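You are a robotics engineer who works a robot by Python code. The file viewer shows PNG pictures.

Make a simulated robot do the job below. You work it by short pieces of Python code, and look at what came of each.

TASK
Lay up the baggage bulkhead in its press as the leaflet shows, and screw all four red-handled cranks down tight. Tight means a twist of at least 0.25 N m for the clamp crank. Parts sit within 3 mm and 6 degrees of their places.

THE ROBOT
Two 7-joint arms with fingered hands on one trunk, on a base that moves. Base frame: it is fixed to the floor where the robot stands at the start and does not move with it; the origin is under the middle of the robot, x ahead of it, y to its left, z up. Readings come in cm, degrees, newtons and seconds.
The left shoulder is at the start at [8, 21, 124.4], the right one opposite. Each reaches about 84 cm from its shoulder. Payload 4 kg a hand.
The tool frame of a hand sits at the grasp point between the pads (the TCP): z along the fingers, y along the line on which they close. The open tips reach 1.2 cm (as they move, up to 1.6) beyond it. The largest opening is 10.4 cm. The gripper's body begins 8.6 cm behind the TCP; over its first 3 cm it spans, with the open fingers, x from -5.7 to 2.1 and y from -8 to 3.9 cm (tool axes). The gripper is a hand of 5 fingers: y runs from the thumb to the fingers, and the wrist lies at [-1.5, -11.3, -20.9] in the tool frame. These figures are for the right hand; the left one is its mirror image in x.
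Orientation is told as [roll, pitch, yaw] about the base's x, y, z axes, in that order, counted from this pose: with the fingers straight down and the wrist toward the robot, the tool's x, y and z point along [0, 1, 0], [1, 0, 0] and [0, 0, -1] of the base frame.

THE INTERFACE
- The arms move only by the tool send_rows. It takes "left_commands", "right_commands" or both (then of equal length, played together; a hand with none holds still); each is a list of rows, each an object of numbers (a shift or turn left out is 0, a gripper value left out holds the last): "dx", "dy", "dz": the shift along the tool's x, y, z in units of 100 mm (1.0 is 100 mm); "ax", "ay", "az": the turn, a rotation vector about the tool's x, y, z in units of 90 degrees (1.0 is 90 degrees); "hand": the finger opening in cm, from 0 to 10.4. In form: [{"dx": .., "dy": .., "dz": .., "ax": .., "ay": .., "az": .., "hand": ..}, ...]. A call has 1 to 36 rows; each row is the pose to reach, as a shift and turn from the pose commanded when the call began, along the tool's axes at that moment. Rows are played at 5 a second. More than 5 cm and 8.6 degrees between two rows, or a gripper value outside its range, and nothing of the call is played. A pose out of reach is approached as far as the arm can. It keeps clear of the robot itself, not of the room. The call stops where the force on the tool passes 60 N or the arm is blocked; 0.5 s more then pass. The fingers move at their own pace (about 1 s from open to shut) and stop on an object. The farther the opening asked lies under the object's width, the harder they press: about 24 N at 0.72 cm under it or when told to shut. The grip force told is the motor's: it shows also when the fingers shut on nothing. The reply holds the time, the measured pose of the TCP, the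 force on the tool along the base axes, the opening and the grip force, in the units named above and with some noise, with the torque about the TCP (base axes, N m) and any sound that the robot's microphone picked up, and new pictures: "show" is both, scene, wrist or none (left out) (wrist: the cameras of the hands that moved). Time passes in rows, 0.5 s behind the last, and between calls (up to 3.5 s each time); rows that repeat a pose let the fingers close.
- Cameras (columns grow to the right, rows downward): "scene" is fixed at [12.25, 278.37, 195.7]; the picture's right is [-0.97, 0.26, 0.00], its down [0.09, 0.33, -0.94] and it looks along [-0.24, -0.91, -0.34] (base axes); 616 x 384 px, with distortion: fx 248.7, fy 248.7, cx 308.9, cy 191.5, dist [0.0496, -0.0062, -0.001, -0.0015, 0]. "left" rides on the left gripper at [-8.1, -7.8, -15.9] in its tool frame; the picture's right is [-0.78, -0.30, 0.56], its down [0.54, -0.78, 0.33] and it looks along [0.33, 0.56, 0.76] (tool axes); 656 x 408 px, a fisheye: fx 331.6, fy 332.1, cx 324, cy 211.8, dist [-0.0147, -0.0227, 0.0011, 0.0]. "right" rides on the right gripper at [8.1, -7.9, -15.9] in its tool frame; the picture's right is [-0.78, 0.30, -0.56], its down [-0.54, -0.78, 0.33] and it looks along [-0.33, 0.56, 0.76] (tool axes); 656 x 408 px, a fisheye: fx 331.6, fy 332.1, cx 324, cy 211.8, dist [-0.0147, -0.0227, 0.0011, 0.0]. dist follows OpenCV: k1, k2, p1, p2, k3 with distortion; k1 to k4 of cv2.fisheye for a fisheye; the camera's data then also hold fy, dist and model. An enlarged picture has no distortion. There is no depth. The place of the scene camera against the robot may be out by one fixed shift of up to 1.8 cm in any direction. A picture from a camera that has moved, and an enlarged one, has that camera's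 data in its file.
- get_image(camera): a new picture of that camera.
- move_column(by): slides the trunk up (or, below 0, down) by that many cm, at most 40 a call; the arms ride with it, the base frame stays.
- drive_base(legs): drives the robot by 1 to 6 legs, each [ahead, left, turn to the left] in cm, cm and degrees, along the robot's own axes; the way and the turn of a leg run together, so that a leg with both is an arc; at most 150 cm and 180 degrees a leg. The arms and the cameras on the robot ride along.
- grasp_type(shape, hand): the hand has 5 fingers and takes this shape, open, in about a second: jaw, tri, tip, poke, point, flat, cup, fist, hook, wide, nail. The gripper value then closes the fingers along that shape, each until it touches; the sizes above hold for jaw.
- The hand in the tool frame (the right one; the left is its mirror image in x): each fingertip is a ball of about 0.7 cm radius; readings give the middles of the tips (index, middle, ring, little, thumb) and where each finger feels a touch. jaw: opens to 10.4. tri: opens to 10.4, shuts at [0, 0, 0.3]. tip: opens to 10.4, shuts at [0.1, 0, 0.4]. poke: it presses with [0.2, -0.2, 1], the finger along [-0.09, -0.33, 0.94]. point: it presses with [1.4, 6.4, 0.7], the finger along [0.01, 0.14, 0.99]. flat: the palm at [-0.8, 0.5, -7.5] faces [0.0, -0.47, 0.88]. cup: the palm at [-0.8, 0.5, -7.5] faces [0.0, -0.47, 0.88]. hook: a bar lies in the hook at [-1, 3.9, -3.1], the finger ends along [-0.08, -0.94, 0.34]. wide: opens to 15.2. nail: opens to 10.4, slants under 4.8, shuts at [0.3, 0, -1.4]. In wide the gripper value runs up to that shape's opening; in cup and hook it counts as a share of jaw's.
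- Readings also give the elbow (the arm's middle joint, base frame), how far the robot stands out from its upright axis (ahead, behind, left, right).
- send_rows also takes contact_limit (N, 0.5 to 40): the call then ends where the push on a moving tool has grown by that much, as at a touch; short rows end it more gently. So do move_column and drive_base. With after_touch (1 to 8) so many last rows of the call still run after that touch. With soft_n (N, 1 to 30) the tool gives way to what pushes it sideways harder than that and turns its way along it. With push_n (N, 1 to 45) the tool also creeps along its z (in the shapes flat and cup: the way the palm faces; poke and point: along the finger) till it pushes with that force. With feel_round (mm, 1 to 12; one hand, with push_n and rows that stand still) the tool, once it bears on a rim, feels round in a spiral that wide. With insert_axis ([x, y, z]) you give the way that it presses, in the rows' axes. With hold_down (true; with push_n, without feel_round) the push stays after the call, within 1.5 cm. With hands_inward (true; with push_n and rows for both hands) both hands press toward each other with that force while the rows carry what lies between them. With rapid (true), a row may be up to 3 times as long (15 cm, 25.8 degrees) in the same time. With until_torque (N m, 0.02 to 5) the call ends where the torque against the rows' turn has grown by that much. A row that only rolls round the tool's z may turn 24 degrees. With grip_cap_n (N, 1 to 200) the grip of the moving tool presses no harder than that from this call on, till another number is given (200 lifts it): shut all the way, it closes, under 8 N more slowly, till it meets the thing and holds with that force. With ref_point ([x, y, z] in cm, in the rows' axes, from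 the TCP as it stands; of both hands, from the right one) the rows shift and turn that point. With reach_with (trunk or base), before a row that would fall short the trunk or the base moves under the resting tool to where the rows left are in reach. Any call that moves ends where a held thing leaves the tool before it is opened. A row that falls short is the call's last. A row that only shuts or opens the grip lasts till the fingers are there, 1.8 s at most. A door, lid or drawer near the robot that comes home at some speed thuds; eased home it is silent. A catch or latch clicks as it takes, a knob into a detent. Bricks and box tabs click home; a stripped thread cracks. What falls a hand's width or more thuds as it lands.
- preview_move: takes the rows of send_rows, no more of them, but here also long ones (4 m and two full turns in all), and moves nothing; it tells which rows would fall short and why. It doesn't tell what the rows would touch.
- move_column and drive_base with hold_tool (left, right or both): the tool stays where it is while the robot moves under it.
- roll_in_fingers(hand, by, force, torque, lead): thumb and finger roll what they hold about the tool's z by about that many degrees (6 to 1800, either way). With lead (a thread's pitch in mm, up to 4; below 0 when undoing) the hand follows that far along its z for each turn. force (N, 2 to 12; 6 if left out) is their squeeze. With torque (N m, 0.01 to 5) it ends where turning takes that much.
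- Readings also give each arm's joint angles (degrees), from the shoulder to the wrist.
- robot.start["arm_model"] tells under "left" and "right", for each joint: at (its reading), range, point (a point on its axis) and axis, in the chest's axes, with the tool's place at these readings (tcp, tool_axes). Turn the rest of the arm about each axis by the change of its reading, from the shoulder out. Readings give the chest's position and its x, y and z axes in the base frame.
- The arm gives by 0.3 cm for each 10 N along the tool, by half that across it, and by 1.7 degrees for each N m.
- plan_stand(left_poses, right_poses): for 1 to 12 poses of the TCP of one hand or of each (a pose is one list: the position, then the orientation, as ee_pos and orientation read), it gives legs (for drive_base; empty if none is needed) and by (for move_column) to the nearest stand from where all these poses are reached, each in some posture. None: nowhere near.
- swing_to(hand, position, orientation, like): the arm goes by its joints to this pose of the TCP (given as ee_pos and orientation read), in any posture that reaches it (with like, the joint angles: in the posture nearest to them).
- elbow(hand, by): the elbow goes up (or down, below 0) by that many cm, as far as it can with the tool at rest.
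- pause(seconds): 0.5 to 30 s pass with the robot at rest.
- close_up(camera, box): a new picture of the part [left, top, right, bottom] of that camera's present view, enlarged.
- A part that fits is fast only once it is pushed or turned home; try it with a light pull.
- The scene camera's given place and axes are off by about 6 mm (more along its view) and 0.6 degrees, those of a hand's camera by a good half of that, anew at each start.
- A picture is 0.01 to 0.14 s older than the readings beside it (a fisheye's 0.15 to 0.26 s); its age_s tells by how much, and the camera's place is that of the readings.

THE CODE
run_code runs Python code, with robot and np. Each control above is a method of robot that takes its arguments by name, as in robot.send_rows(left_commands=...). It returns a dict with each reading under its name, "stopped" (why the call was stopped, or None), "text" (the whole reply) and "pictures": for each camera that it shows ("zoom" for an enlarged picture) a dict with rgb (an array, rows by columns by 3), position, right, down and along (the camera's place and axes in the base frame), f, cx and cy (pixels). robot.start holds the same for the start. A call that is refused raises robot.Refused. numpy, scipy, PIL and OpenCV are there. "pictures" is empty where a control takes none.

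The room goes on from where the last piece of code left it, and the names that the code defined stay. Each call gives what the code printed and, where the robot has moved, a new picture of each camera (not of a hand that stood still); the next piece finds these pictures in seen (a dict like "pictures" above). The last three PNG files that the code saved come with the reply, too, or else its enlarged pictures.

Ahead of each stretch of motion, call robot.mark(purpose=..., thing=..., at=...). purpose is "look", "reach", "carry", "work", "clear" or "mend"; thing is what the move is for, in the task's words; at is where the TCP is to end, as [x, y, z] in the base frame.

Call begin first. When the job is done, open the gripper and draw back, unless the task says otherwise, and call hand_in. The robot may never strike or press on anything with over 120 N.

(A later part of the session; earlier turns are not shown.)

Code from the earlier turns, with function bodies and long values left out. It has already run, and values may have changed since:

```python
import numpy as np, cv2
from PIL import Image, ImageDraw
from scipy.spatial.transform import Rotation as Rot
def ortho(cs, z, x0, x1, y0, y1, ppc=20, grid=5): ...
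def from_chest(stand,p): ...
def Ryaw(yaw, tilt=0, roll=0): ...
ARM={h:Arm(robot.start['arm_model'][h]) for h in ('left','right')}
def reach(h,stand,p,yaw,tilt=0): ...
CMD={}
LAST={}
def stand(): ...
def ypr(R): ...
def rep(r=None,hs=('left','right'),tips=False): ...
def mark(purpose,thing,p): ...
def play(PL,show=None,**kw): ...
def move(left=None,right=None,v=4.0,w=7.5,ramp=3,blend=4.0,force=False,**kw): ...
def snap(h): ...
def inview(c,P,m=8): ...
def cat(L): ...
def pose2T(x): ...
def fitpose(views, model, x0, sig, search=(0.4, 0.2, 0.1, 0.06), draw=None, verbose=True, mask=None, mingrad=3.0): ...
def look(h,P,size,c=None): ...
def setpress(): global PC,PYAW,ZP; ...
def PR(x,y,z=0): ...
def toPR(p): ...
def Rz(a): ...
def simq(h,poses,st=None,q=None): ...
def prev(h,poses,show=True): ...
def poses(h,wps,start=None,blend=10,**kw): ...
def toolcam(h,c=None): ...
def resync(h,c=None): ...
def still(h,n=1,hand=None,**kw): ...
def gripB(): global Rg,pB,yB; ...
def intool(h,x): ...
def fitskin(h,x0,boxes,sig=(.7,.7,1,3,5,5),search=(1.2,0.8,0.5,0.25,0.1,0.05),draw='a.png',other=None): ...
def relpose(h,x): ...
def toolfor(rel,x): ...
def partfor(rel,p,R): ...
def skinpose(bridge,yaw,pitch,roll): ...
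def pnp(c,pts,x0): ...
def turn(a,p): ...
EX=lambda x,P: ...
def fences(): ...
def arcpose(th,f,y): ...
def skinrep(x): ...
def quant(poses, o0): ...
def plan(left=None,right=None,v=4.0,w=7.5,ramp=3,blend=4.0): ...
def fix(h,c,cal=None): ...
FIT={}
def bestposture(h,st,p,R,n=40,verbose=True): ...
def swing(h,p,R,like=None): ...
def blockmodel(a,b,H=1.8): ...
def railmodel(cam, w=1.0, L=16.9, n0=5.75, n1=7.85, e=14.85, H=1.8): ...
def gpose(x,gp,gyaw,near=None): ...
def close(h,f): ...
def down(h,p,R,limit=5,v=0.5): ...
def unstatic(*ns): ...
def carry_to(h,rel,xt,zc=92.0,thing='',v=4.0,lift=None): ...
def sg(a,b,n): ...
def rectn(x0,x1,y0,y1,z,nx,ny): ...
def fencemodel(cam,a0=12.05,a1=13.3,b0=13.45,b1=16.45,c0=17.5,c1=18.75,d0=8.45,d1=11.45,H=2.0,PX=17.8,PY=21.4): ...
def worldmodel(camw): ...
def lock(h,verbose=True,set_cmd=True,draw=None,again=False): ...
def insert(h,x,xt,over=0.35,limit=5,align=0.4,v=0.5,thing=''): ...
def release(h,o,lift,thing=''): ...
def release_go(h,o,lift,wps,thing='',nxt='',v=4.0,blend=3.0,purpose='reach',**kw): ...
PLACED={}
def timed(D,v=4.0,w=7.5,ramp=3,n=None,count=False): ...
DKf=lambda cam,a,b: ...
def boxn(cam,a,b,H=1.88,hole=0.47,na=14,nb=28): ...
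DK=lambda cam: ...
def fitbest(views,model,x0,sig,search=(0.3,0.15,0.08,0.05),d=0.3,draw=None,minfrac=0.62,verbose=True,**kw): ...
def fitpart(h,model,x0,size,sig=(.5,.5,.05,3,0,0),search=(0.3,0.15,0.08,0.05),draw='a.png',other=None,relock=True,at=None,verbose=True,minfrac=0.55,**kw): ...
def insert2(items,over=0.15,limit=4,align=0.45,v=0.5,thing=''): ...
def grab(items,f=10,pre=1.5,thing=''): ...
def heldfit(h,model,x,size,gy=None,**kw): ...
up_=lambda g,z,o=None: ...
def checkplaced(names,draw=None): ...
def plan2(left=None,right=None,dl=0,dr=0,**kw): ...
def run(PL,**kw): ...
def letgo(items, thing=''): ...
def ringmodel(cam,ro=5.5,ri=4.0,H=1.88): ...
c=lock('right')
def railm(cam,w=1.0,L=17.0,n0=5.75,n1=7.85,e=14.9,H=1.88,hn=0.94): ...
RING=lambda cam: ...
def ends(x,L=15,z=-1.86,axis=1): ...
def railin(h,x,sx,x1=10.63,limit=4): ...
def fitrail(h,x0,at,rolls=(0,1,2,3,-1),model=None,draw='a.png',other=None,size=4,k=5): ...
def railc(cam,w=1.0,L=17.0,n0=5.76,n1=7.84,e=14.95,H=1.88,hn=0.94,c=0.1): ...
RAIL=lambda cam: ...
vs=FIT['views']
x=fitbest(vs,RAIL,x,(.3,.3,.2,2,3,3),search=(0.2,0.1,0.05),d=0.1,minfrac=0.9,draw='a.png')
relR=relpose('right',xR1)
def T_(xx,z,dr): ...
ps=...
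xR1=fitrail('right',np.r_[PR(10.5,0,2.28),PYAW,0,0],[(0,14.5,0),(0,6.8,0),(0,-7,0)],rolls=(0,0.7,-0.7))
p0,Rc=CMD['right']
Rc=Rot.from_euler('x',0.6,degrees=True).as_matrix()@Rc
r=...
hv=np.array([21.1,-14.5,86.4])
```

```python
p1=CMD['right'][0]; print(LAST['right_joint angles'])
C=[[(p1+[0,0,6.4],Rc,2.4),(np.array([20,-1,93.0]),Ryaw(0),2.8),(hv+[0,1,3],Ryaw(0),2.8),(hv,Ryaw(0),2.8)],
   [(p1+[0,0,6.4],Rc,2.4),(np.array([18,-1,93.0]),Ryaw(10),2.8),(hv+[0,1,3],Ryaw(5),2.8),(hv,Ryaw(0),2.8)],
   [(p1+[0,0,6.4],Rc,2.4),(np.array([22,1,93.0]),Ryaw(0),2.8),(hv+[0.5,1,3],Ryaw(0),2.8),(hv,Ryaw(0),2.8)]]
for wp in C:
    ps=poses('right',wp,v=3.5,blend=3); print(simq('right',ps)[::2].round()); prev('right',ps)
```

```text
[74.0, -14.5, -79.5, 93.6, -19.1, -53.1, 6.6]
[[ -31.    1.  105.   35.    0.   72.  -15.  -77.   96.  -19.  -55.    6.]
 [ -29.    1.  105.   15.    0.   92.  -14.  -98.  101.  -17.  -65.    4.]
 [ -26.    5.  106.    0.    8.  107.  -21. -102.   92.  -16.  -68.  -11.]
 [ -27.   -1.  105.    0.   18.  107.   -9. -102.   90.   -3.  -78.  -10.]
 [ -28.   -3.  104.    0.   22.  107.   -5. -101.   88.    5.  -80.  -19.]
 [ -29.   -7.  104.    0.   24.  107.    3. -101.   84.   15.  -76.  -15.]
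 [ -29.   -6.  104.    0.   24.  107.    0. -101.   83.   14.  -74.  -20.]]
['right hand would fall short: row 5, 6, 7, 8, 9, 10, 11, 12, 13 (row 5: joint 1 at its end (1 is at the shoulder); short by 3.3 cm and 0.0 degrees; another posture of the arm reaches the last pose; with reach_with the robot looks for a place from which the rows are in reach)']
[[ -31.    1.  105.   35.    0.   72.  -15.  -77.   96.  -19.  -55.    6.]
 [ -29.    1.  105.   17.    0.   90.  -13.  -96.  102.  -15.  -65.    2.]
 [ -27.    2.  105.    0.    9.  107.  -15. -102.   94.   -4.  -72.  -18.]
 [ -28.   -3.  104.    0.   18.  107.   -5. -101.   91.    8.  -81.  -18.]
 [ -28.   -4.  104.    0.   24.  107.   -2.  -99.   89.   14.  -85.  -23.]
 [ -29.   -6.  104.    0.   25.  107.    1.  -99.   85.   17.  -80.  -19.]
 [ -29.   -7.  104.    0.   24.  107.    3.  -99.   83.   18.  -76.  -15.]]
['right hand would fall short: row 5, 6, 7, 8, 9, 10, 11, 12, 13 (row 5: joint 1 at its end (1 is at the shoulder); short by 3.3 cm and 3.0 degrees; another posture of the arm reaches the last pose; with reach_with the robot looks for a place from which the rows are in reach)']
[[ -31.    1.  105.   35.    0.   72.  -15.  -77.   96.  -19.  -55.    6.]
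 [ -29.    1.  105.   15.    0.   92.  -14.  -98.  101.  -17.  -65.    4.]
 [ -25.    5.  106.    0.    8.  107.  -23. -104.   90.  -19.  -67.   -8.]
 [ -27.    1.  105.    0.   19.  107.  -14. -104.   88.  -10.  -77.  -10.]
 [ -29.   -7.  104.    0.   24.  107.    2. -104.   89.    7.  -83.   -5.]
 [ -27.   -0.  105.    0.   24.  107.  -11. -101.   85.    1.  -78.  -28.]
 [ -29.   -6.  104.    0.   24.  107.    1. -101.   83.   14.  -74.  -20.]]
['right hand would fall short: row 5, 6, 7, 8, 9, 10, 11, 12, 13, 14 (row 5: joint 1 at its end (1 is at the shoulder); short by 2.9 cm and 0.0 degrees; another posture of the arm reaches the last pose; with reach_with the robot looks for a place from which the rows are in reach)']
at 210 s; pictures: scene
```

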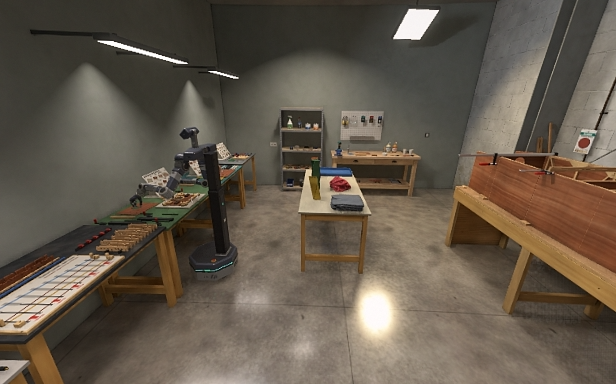

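```python
C=[[(p1+[0,0,6.4],Rc,2.4),(np.array([9,-12,93.0]),Ryaw(0),2.8),(hv+[-1,0,4],Ryaw(0),2.8),(hv,Ryaw(0),2.8)],
   [(p1+[0,0,6.4],Rc,2.4),(np.array([12,-13,93.0]),Ryaw(0),2.8),(hv+[-1,0,4],Ryaw(0),2.8),(hv,Ryaw(0),2.8)]]
for wp in C:
    ps=poses('right',wp,v=3.5,blend=5); print(simq('right',ps)[::2].round()); prev('right',ps)
def swingsim(h,q0,q1,n=7):
    A=ARM[h]
    for t in np.linspace(0,1,n):
        p,R,P,_=A.fk(q0*(1-t)+q1*t,True); print(from_chest(stand(),p).round(1),ypr(R),from_chest(stand(),P[3]).round())
q0=np.radians(simq('right',poses('right',[(p1+[0,0,6.4],Rc)]))[-1,5:])
m,q1=reach('right',stand(),hv+[0,0,5],0); print(np.degrees(q1).round()); swingsim('right',q0,q1)
```

```text
[[-31.   1. 105.  35.   0.  72. -15. -77.  96. -19. -55.   6.]
 [-30.   0. 105.  30.   0.  77. -12. -82. 104. -15. -65.   3.]
 [-30.  -1. 105.  33.   0.  74.  -9. -67. 107.  -3. -67. -10.]
 [-29.  -6. 104.  29.   0.  78.   1. -64. 104.  10. -68. -14.]
 [-24. -16. 106.  41.   0.  66.  22. -66.  89.  20. -61.   1.]
 [-21. -18. 108.  51.   0.  56.  29. -63.  74.  24. -52.   4.]
 [-20. -18. 108.  52.   0.  55.  29. -63.  71.  24. -49.   4.]]
['every row is in reach']
[[-31.   1. 105.  35.   0.  72. -15. -77.  96. -19. -55.   6.]
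 [-30.   0. 105.  27.   0.  80. -12. -85. 104. -15. -65.   3.]
 [-29.  -4. 104.  17.   0.  90.  -3. -88. 105.  -2. -67.  -2.]
 [-26.   3. 105.   0.   4. 107. -15. -82. 102.   1. -72. -29.]
 [-24. -19. 108.  37.   0.  70.  28. -74.  88.  23. -59.   7.]
 [-20. -20. 109.  48.   0.  59.  33. -71.  74.  26. -50.   8.]
 [-20. -20. 109.  49.   0.  58.  33. -71.  71.  26. -47.   8.]]
['right hand would fall short: row 6, 7, 8 (row 6: joint 1 at its end (1 is at the shoulder); short by 0.5 cm and 0.0 degrees; another posture of the arm reaches the last pose; with reach_with the robot looks for a place from which the rows are in reach)']
[ 48.  26. -47.  79.  20. -60.  -2.]
[10.5  3.8 93.2] [-0.73  1.02 -0.82] [-30.   1. 105.]
[ 9.8  0.8 89.5] [ 0.94 -2.64 -2.46] [-30.  -2. 105.]
[10.1 -2.8 87.2] [ 1.55 -5.   -3.56] [-29.  -5. 104.]
[11.4 -6.5 86.2] [ 1.45 -5.92 -4.04] [-27.  -9. 104.]
[13.7 -9.9 86.6] [ 0.96 -5.34 -3.73] [-25. -12. 105.]
[ 17.1 -12.7  88.3] [ 0.37 -3.32 -2.43] [-23. -14. 106.]
[ 21.1 -14.5  91.4] [-0.1  0.  -0. ] [-20. -16. 107.]
at 210 s; pictures: scene
```

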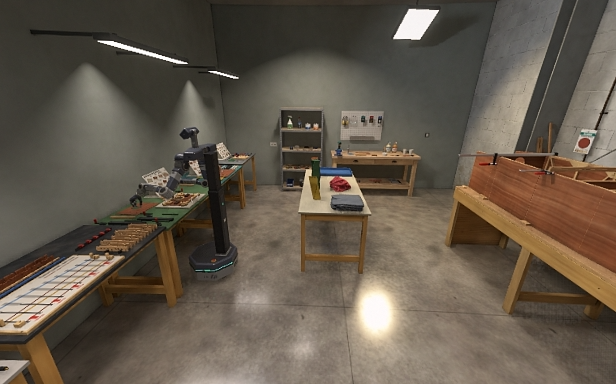

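```python
mark('reach','cross piece',hv)
r=move(right=C[0],v=3.5,blend=5)
c=lock('right'); vs=[look('right',[22,yy,83.85],6.5,c) for yy in (0,-9,-22)]
ortho(vs,83.85,15,32,-30,4,ppc=35).save('b.png')
```

```text
> right joints allow a turn about the tool's z of: [120.0, -90.0]
t 213.2 stand [-34.84  15.06   0.1  134.24]
right p [ 21.23 -14.51  86.43] ypr [ 0.2 -0.2 -0.4] | meas-cmd [ 0.13 -0.01  0.03] [-0.4  0.2  0.2]
    F [ 0.8 -0.4  0.6] T [-0.02 -0.04 -0.03] open 2.6 grip 0.0 tri elbow [-20. -19. 108.] q [ 54.  30. -63.  71.  24. -49.   4.]
lock right [(30, 30), (20, 20), (3, 20), (20, 20)] err [-0.1   0.09  0.17 -0.14 -0.09 -0.11]
   actual-cmd [ 0.05 -0.01  0.09] [-0.39  0.26  0.07]
at 213 s; pictures: scene, right, b.png
```

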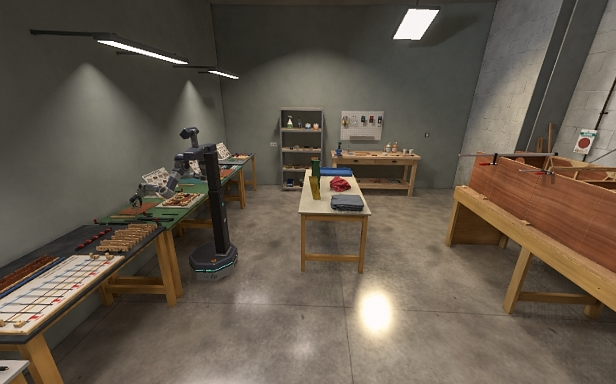

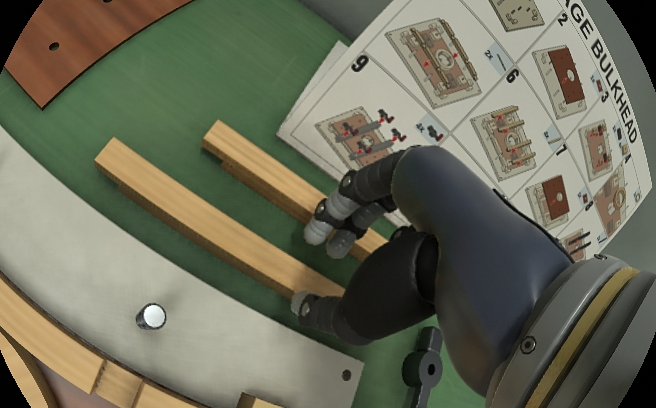

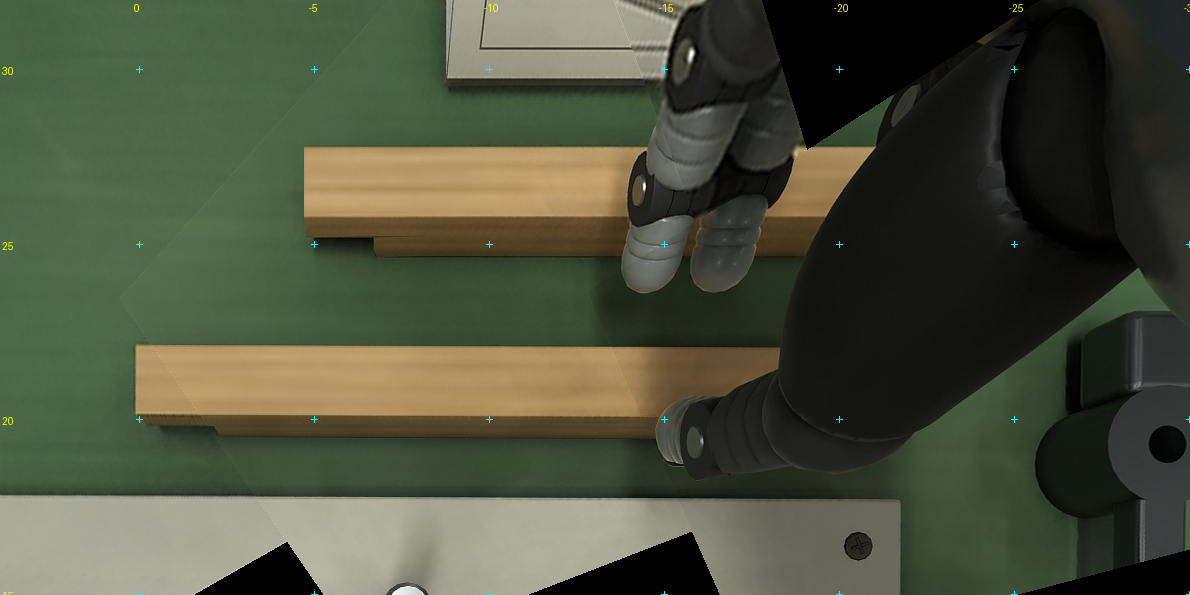

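```python
def crossm(cam,w=1.0,L=11.5,e=9.45,H=1.88,hn=0.94):
    Ls=[sg([x,y0,0],[x,y1,0],20) for x in (-w,w) for y0,y1 in ((-L,0),(0,L))]
    Ls+=[sg([-w,s*L,0],[w,s*L,0],14) for s in (1,-1)]
    sx=np.sign(cam[0]) if abs(cam[0])>2.5 else 0
    for s in (1,-1):
        if sx: Ls+=[sg([sx*w,s*L,0],[sx*w,s*L,-hn],8),sg([sx*w,s*e,-hn],[sx*w,s*L,-hn],8),sg([sx*w,s*e,-hn],[sx*w,s*e,-H+0.1],8),sg([sx*w,0,-H],[sx*w,s*e,-H],20)]
        if s*cam[1]>L+2: Ls+=[sg([-w,s*L,-hn],[w,s*L,-hn],8),sg([-(sx or 1)*w,s*L,0],[-(sx or 1)*w,s*L,-hn],6)]
    return cat(Ls)
vs=[look('right',[21.1,yy,83.85],3.5,c) for yy in (-1.5,-7,-12)]
xC1=fitbest(vs,crossm,[21.1,-11.4,83.85,-0.3,0,0,1,11.5,9.45,1.88,0.94],[.3,.3,0,1,0,0,.05,0,.1,.1,.1],draw='a.png')
vs=[look('right',[26.8,yy,83.85],3.5,c) for yy in (-6,-11)]
xC2=fitbest(vs,crossm,[26.8,-16.2,83.85,0,0,0,1,11.5,9.45,1.88,0.94],[.3,.3,0,1,0,0,.05,0,.1,.1,.1])
Image.fromarray(look('right',[29,-9,83],4,c)['rgb']).save('b.png')
```

```text
fit [21.1, -11.39, 83.85, -0.25, 0.0, 0.0, 1.0, 11.5, 9.48, 1.86, 0.89] inliers [(67, 68), (44, 51), (27, 46)]
fit [26.81, -16.19, 83.85, -0.0, 0.0, 0.0, 0.99, 11.5, 9.49, 1.88, 0.92] inliers [(62, 63), (45, 51)]
at 213 s; pictures: a.png, b.png
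```

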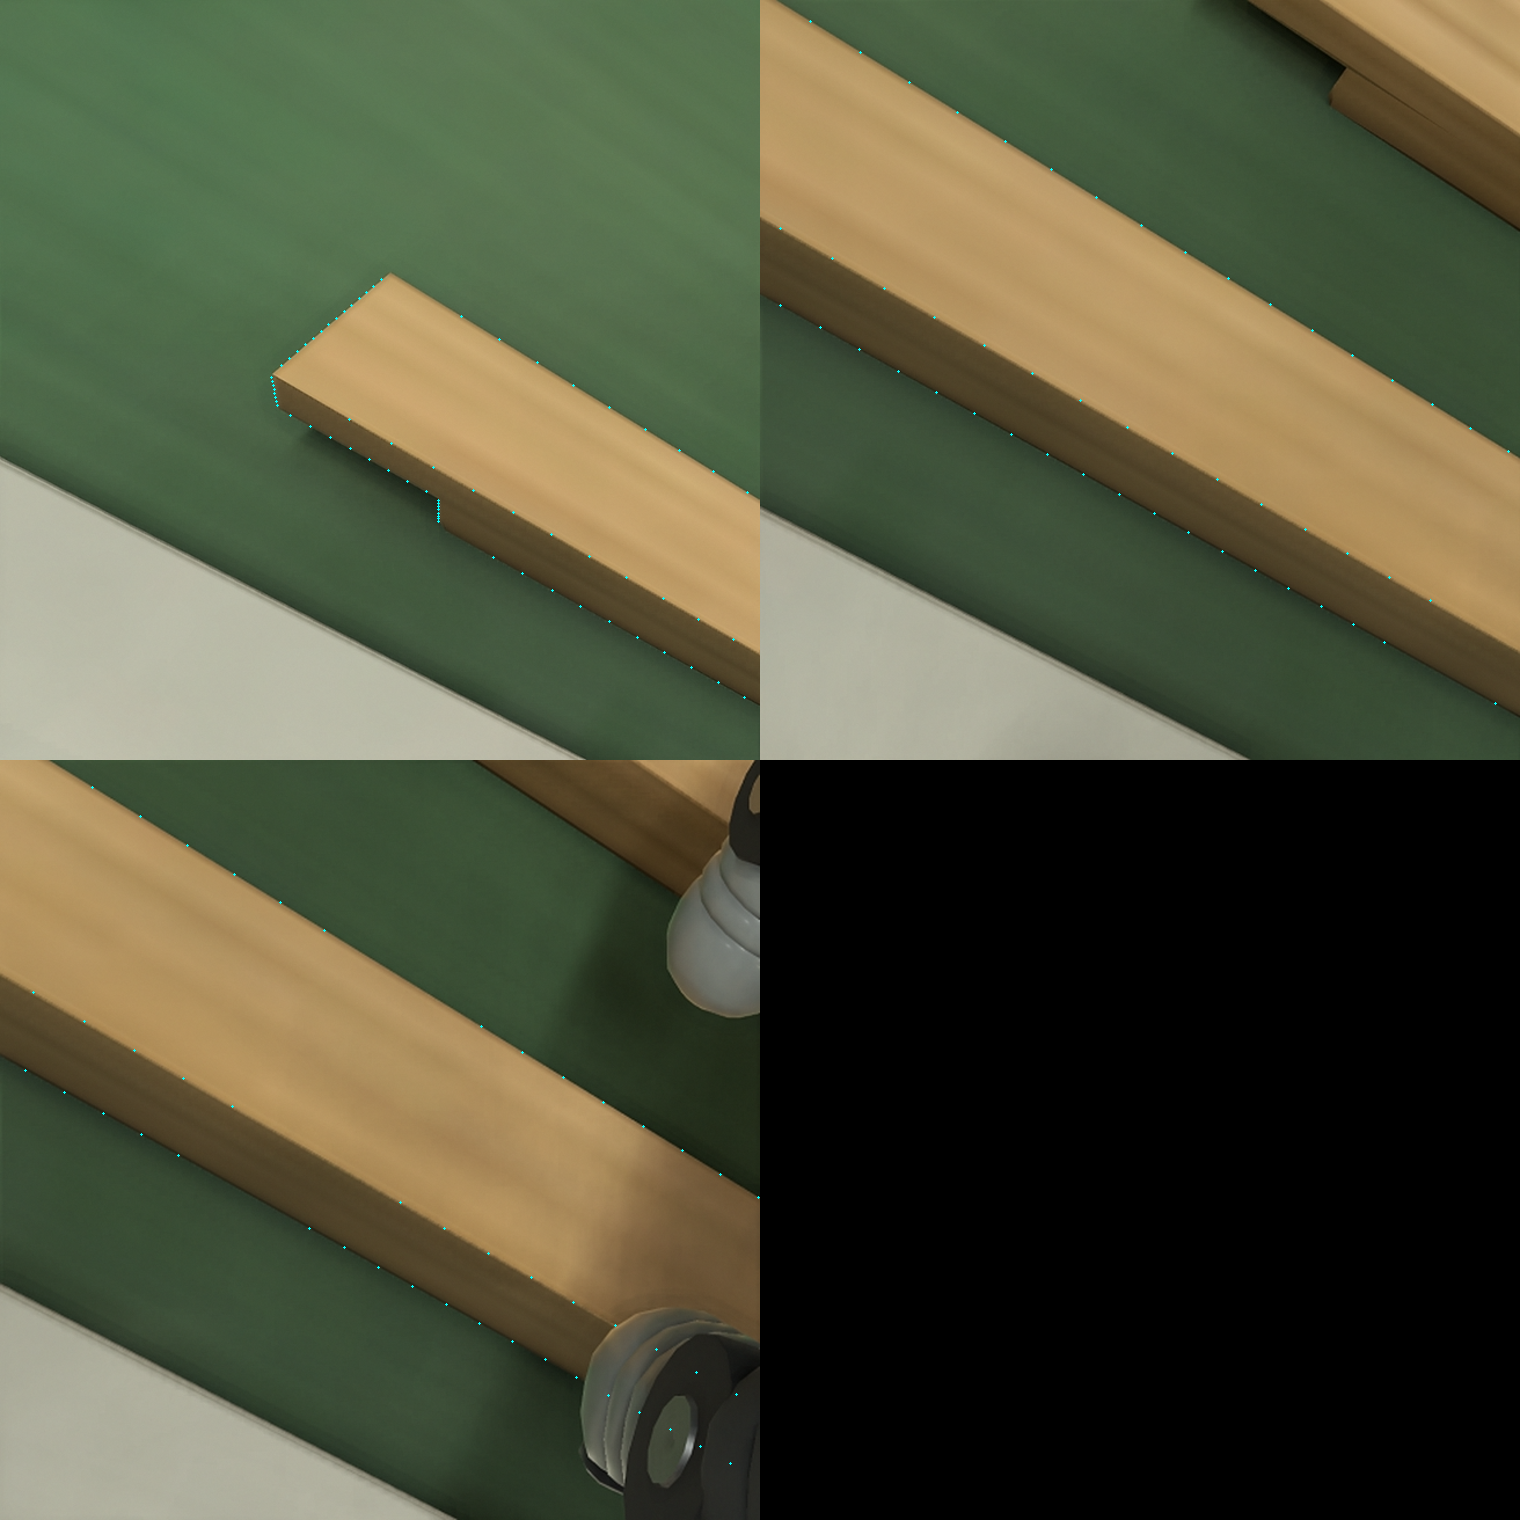

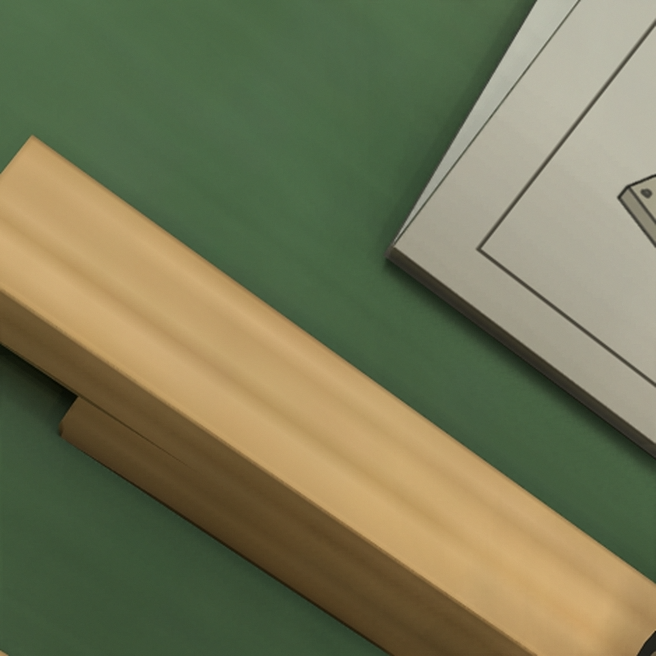

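```python
CROSS=lambda cam:crossm(cam,1.0,11.5,9.48,1.87,0.92)
xC1=xC1[:6].copy(); xC2=xC2[:6].copy()
def chain(h,seq,st=None,q=None,start=None):
    q=np.radians(LAST[h+'_joint angles']) if q is None else q; start=start or CMD[h]
    for nm,wp in seq:
        ps=poses(h,wp,start=start,blend=3); s=simq(h,ps,st,q); q=np.radians(s[-1,5:]); start=wp[-1]; print('   ',nm,'minmargin',s[:,3].min().round(),'err',s[:,4].max().round(1),'min elbow z',s[:,2].min().round(),s[-1].round())
    return q,start
P_=lambda x,y,z,yaw:(np.array([x,y,z],float),Ryaw(yaw))
for ys in (-6.8,6.8):
    print(ys)
    chain('right',[('C1',[P_(21,-15,83.6,0)]),('slot',[P_(21,-15,92.5,0),P_(-3.7,ys,92.5,-90),P_(-3.7,ys,86,-90)]),('C2',[P_(-3.7,ys,92.5,-90),P_(27,-19.5,92.5,0),P_(27,-19.5,83.6,0)]),('cL',[P_(27,-19.5,92.5,0),P_(3.3,15.7,92.5,90),P_(3.3,15.7,86,90)])])
```

```text
-6.8
    C1 minmargin 53.0 err 0.0 min elbow z 108.0 [-20. -18. 108.  53.   0.  54.  29. -63.  65.  25. -44.   2.]
    slot minmargin 20.0 err 0.0 min elbow z 104.0 [-35.   4. 107.  27.   0.  58. -24. -60.  98. -58. -88.  94.]
    C2 minmargin 19.0 err 0.0 min elbow z 104.0 [-13. -22. 113.  42.   0.  45.  46. -69.  44.  46. -34.  -2.]
    cL minmargin 45.0 err 0.0 min elbow z 110.0 [-14. -19. 110.  53.   0.  39.  37. -94.  81.  67. -55. -53.]
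6.8
    C1 minmargin 53.0 err 0.0 min elbow z 108.0 [-20. -18. 108.  53.   0.  54.  29. -63.  65.  25. -44.   2.]
    slot minmargin 0.0 err 0.0 min elbow z 104.0 [ -30.    2.  105.    4.    0. -103.   17.   70.   83.  -48. -109.  119.]
    C2 minmargin 1.0 err 0.0 min elbow z 105.0 [ -8.  -4. 111.  42.   0.  -2.  41.  54.  44.  -6. -46. -48.]
    cL minmargin 22.0 err 0.0 min elbow z 105.0 [-25.  -1. 105.  31.   0. -49.  12.  38.  81.  29. -84. -80.]
at 213 s; pictures: none, as the robot has not moved
```

```python
r=grab({'right':gpose(xC1,(0.2,-3.6,-0.2),0)},f=16,thing='cross piece')
CAT=[(0,10,0),(0,2,0),(0,-10,0)]
xC1,relC=heldfit('right',CROSS,xC1,3.5,sig=(.3,.3,.05,3,1,.2),draw=None,at=CAT,minfrac=0.45)
xt=np.r_[PR(0,-6.8,5.2),PYAW-90,0,0]; w=toolfor(relC,xt); p0,Rc=CMD['right']
PL=plan2(None,[(p0+[0,0,9.6],Rc),(w[0]+[0.3,-0.1,4.3],w[1]),w],v=3.5,blend=2.5)
for q in PL['right'][::2]:
    xx=partfor(relC,q[0],q[1]); p,Q=pose2T(xx); print((p+Q@[0,11.5,-1.9]).round(1),(p+Q@[0,-11.5,-1.9]).round(1))
mark('carry','cross piece',w[0]); r=run(PL)
xC1=fitrail('right',partfor(relC,*CMD['right']),CAT,rolls=(0,-1,-2,1),model=CROSS,size=3.5); relC=relpose('right',xC1); print(relC[0].round(2),ypr(relC[1]),toPR(xC1[:3]).round(2),xC1[3]-PYAW,ends(xC1,10.5,-0.92))
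```

```text
> right joints allow a turn about the tool's z of: [110.0, -80.0]
t 214.8 stand [-34.84  15.06   0.1  134.2 ]
right p [ 21.49 -14.93  83.53] ypr [-0.3  0.1  0.2] | meas-cmd [ 0.2   0.05 -0.12] [ 0.2 -0.1 -0.1]
    F [-0.5  0.3  0.5] T [-0.04 -0.02  0.  ] open 2.6 grip 0.0 tri elbow [-20. -19. 108.] q [ 53.  30. -64.  65.  25. -43.   4.]
  > left_mean force: [0.22, 0.05, -0.05]
  > right_mean force: [0.22, -0.09, 0.36]
  > right_touch: [[0.97, 1.03, 0.43], [-0.83, 0.93, 0.39], -, -, [-0.03, -0.96, 0.35]]
  > right joints allow a turn about the tool's z of: [110.0, -80.0]
t 216.1 stand [-34.84  15.06   0.1  134.2 ]
right p [ 21.48 -14.94  83.53] ypr [-0.3  0.1  0.2] | meas-cmd [ 0.19  0.05 -0.12] [ 0.2 -0.1 -0.1]
    F [ 0.   0.3 -1. ] T [ 0.01 -0.01 -0.02] open 1.42 grip 15.9 tri elbow [-20. -19. 108.] q [ 53.  30. -64.  65.  25. -43.   4.]
    tips [[0.86, 1.52, 0.35], [-0.89, 1.46, 0.39], [-2.51, -0.74, -6.0], [-3.58, -0.78, -6.58], [-0.04, -1.42, 0.29]]
fit [21.38, -11.19, 83.89, -0.96, 0.9, -0.25] inliers [(68, 68), (44, 45), (15, 63)]
   rel [-0.06 -3.75 -0.23] [0.6  0.99 0.32]
[21.5  0.3 83.1] [ 21.2 -22.7  83.2]
[21.5  0.3 88.9] [ 21.2 -22.7  89. ]
[21.4  1.  91.5] [ 16.  -21.4  91.6]
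[20.9  0.8 91.4] [ 10.  -19.4  91.6]
[20.  -0.2 91.4] [  4.2 -17.   91.5]
[18.3 -2.  91.4] [ -1.2 -14.1  91.5]
[15.8 -4.3 91.4] [ -6.2 -11.   91.4]
[12.2 -6.9 90.8] [-10.8  -7.7  90.8]
[11.4 -7.2 87.6] [-11.6  -7.2  87.6]
[11.4 -7.2 87.1] [-11.6  -7.1  87.1]
  > right_touch: [[0.84, 0.93, 0.41], [-0.93, 1.03, 0.41], -, -, [0.01, -1.0, 0.36]]
  > right joints allow a turn about the tool's z of: [50.0, -180.0]
t 220.3 stand [-34.84  15.06   0.1  134.23]
right p [-3.84 -7.09 88.82] ypr [-89.1   1.1   0.2] | meas-cmd [0.05 0.   0.1 ] [-0.1  0.1  0.5]
    F [ 0.3  0.2 -1.1] T [0.03 0.01 0.  ] open 1.36 grip 16.5 tri elbow [-36.   3. 107.] q [ 55. -22. -62. 103. -57. -94.  92.]
fit [-0.18, -7.15, 88.97, -88.05, 0.05, -1.62] [(66, 70), (45, 45), (14, 64)]
[-0.01 -3.68 -0.18] [-1.42  0.92  1.88] [-0.04 -6.78  5.22] -87.87183054365244 [[10.42, -6.39, 4.0], [-10.56, -7.17, 4.59]]
at 220 s; pictures: scene, right, a.png
```

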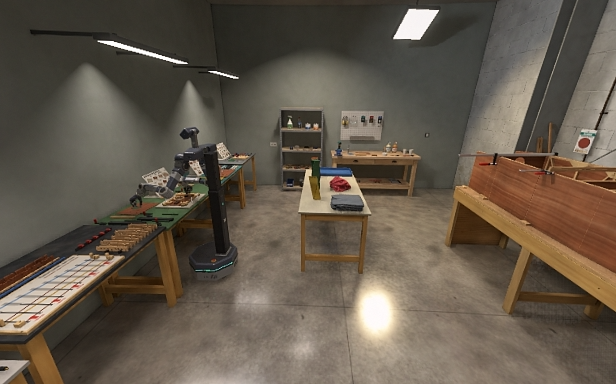

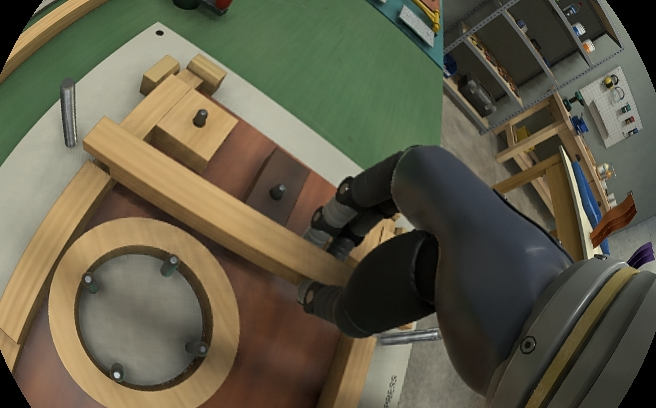

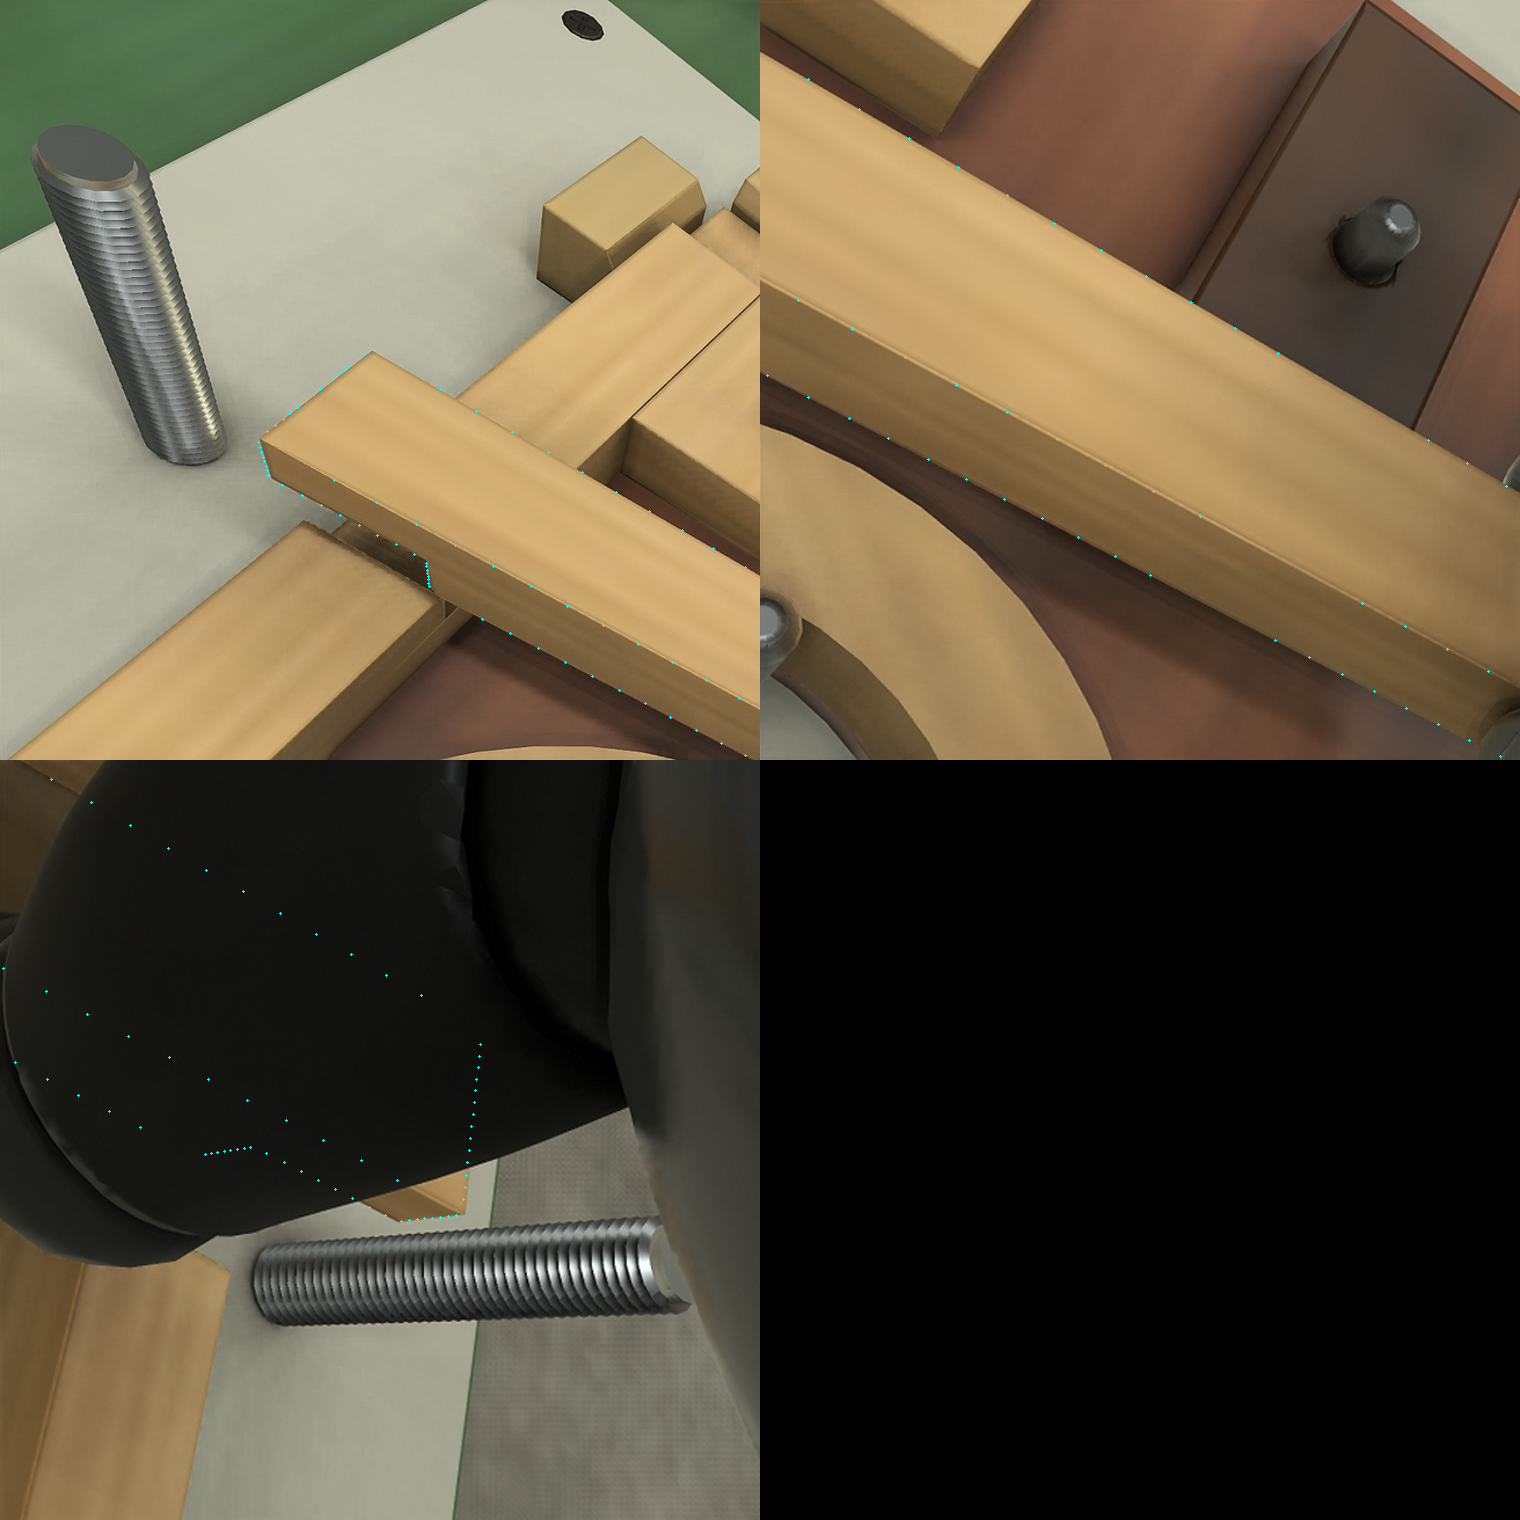

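```python
c=snap('right')
def fitplacedrail(n,h,ys,c=None,draw=None):
    c=c or snap(h); x0=PLACED[n]; p,Q=pose2T(x0); vs=[look(h,p+Q@[0,y,0],4,c) for y in ys if inview(c,p+Q@[0,y,0],15)]
    x=fitbest(vs,RAIL,x0,[.1,.1,.05,.3,0,.1],search=(0.15,0.08,0.05),d=0.08,minfrac=0.5,draw=draw,verbose=False); print(n,toPR(x[:3]).round(2),round(x[3]-PYAW,2),FIT['frac']); return x
xf=fitplacedrail('Rf','right',(-14,-6.8,0,6.8),c); xn=fitplacedrail('Rn','right',(-6.8,0,6.8),c,draw='b.png'); checkplaced(['D2'])
def crossT(rel,y,z,yaw,x=0.0,dyaw=0,roll=0): 
    p,R=toolfor(rel,np.r_[PR(x,y,z),PYAW+yaw+dyaw,0,roll]); return (p,R,0.0)
ps=[crossT(relC,-6.82,5.0,-90,-0.02,1.0,-0.8),crossT(relC,-6.82,4.65,-90,-0.02,-0.1),crossT(relC,-6.82,4.3,-90,-0.02,-0.1),crossT(relC,-6.82,3.9,-90,-0.02,-0.1),crossT(relC,-6.82,3.62,-90,-0.02,-0.1),crossT(relC,-6.82,3.55,-90,-0.02,-0.1)]
mark('carry','cross piece',ps[-1][0]); r=play({'right':ps},contact_limit=3); rep(r,('right',))
xC1=fitrail('right',partfor(relC,*CMD['right']),CAT,rolls=(0,-0.7,0.7),model=CROSS,size=3.5); relC=relpose('right',xC1); print(relC[0].round(2),ypr(relC[1]),toPR(xC1[:3]).round(2),xC1[3]-PYAW,ends(xC1,10.5,-0.92))
```

```text
Rf [10.39 -0.02  2.38] 0.09 0.686046511627907
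Rn [-10.79  -0.23   1.96] 0.03 0.35789473684210527
D2 [ -0.03 -11.46   2.32] yaw 0.21 frac 0.63 1
  > right_touch: [[0.91, 0.92, 0.44], [-0.87, 1.04, 0.42], -, -, [0.04, -1.05, 0.26]]
  > right joints allow a turn about the tool's z of: [50.0, -10.0]
t 221.8 stand [-34.84  15.06   0.1  134.23]
right p [-3.75 -7.02 87.11] ypr [-91.5   1.    1.9] | meas-cmd [ 0.09  0.14 -0.02] [-0.1 -0.   0.2]
    F [-0.  -0.5  0.2] T [0. 0. 0.] open 1.36 grip 16.2 tri elbow [-36.   3. 107.] q [ 54. -23. -61.  99. -58. -91.  97.]
fit [-0.11, -7.09, 87.35, -90.58, 0.0, 0.21] [(63, 68), (41, 47), (14, 63)]
[ 0.01 -3.68 -0.21] [-1.1   0.97  1.78] [ 0.03 -6.72  3.6 ] -90.40360810620827 [[10.54, -6.79, 2.72], [-10.46, -6.64, 2.64]]
at 222 s; pictures: scene, right, b.png, a.png
```

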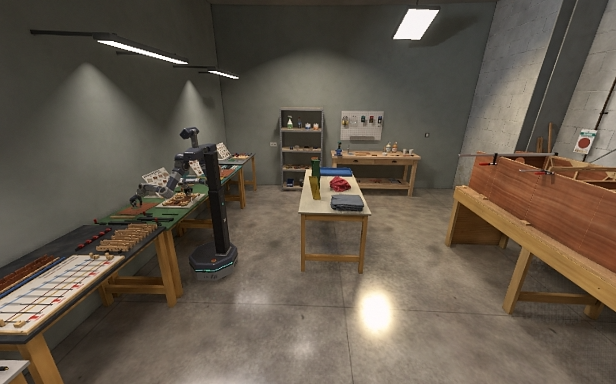

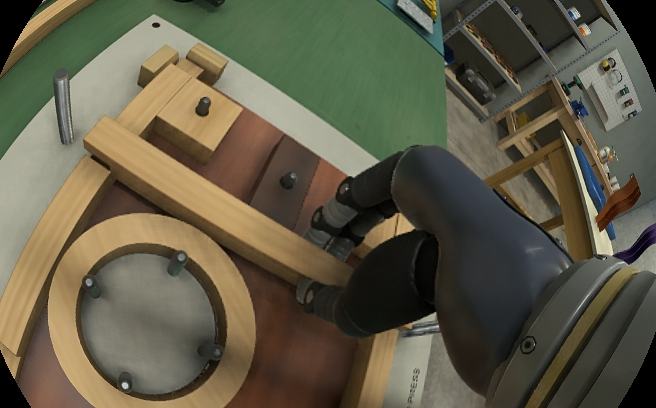

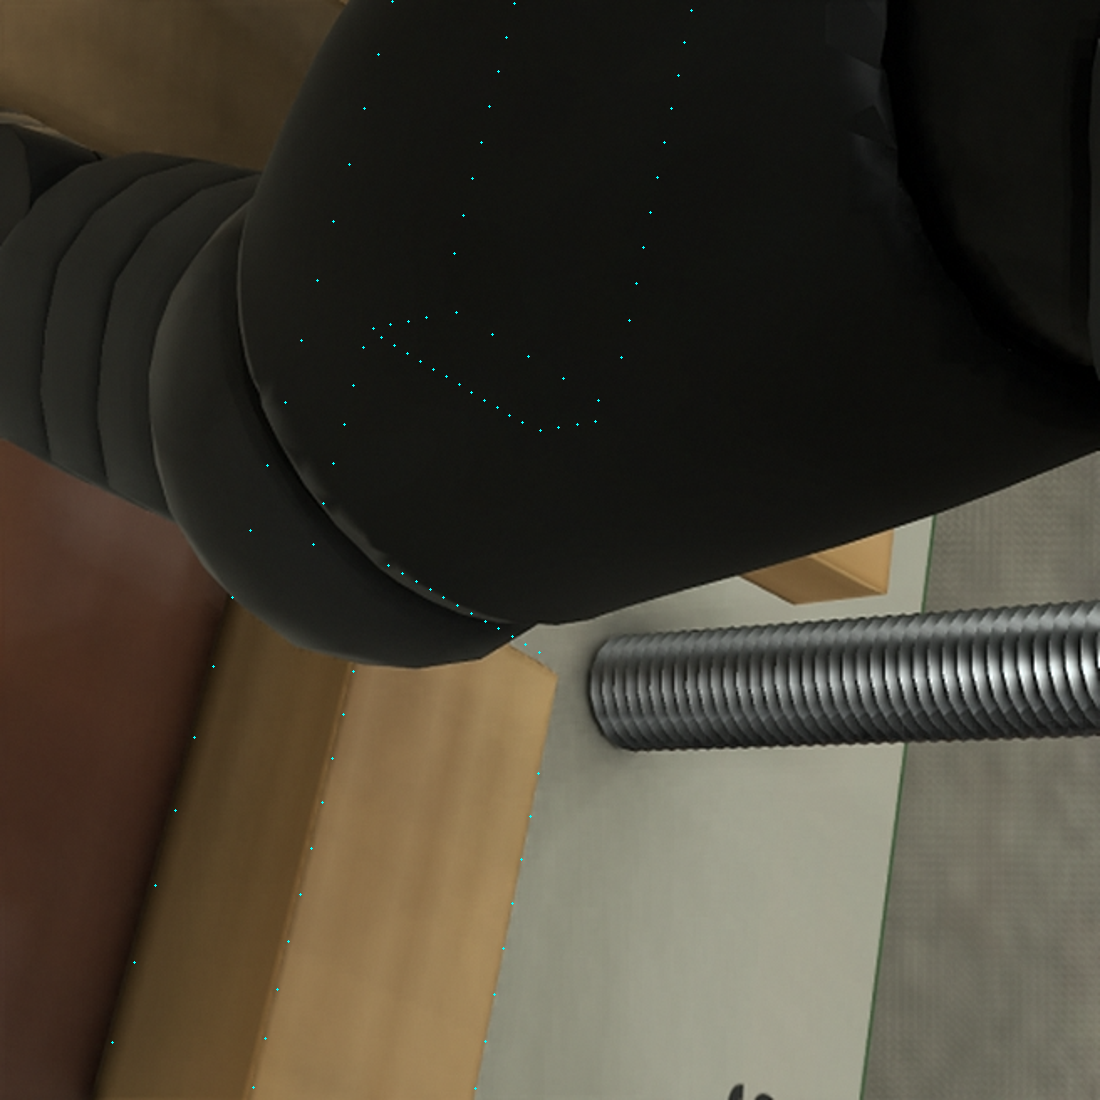

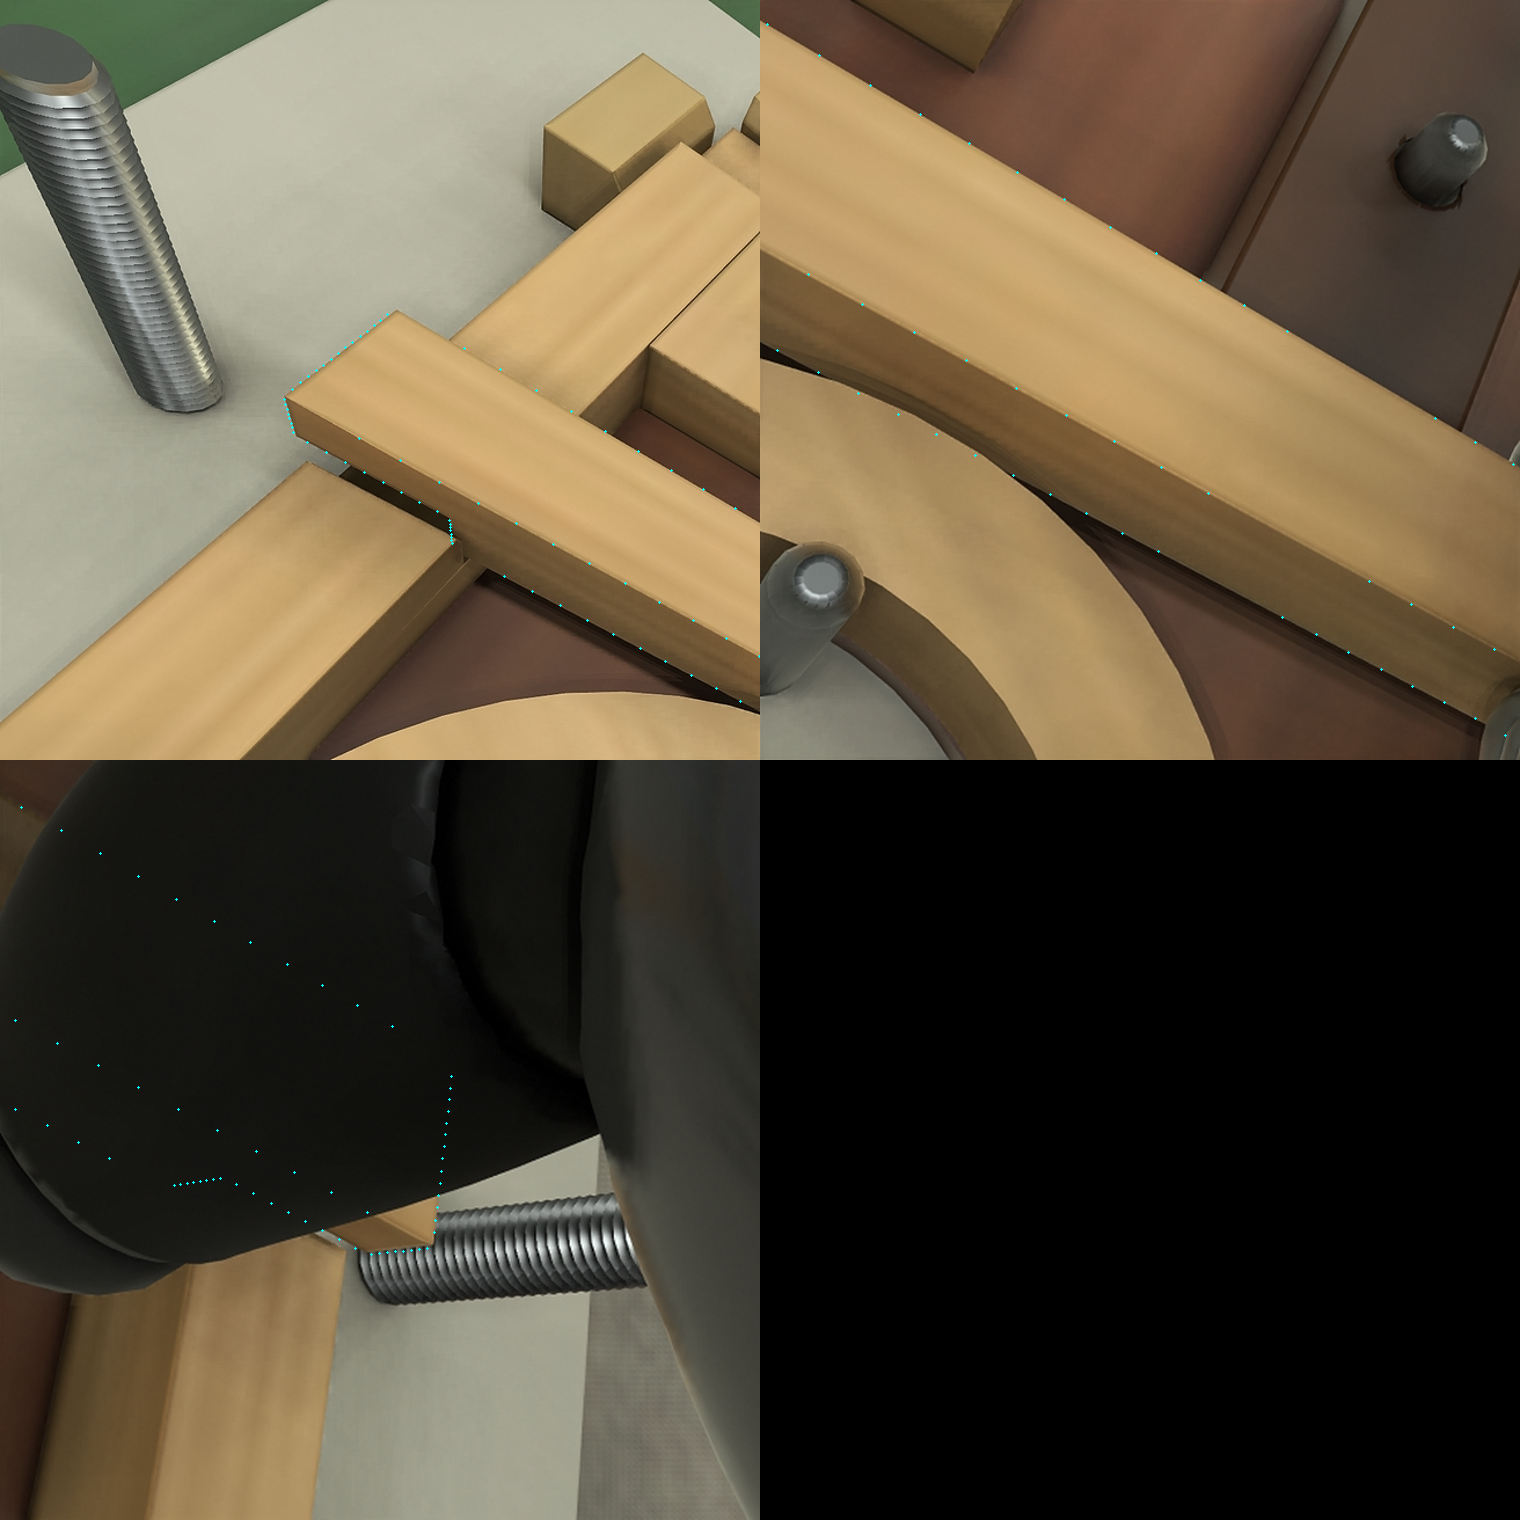

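```python
ps=[crossT(relC,-6.83,z,-90,-0.02,0.1) for z in (3.55,3.4,3.2,3.0,2.7,2.4,2.12)]
mark('carry','cross piece',ps[-1][0]); r=play({'right':ps},contact_limit=6); rep(r,('right',))
xC1=fitrail('right',partfor(relC,*CMD['right']),CAT,rolls=(0,-1,1),model=CROSS,size=3.5); print(toPR(xC1[:3]).round(2),xC1[3]-PYAW,ends(xC1,10.5,0))
```

```text
STOPPED: stopped in row 7 (right hand): the force on the tool changed by as much as was asked; the commanded pose now lies on the row's line, as far along as the tool got
  > right_touch: [[0.92, 0.99, 0.4], [-0.85, 1.04, 0.44], -, -, [-0.13, -1.0, 0.31]]
  > right joints allow a turn about the tool's z of: [50.0, -10.0]
  > stopped in row 7 (right hand): the force on the tool changed by as much as was asked; the commanded pose now lies on the row's line, as far along as the tool got
t 224.1 stand [-34.84  15.06   0.1  134.23]
right p [-3.78 -7.17 85.79] ypr [-91.2   0.9   1.6] | meas-cmd [0. 0. 0.] [0. 0. 0.]
    F [-0.7 -0.9  2.2] T [-0.02 -0.03 -0.04] open 1.36 grip 16.4 tri elbow [-36.   3. 107.] q [ 54. -22. -59.  98. -57. -88.  98.]
fit [-0.17, -7.2, 86.05, -89.76, 0.0, 0.66] [(51, 68), (31, 45), (8, 65)]
[-0.03 -6.83  2.3 ] -89.58598981151573 [[10.47, -6.76, 2.42], [-10.53, -6.91, 2.18]]
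at 224 s; pictures: scene, right, a.png
```

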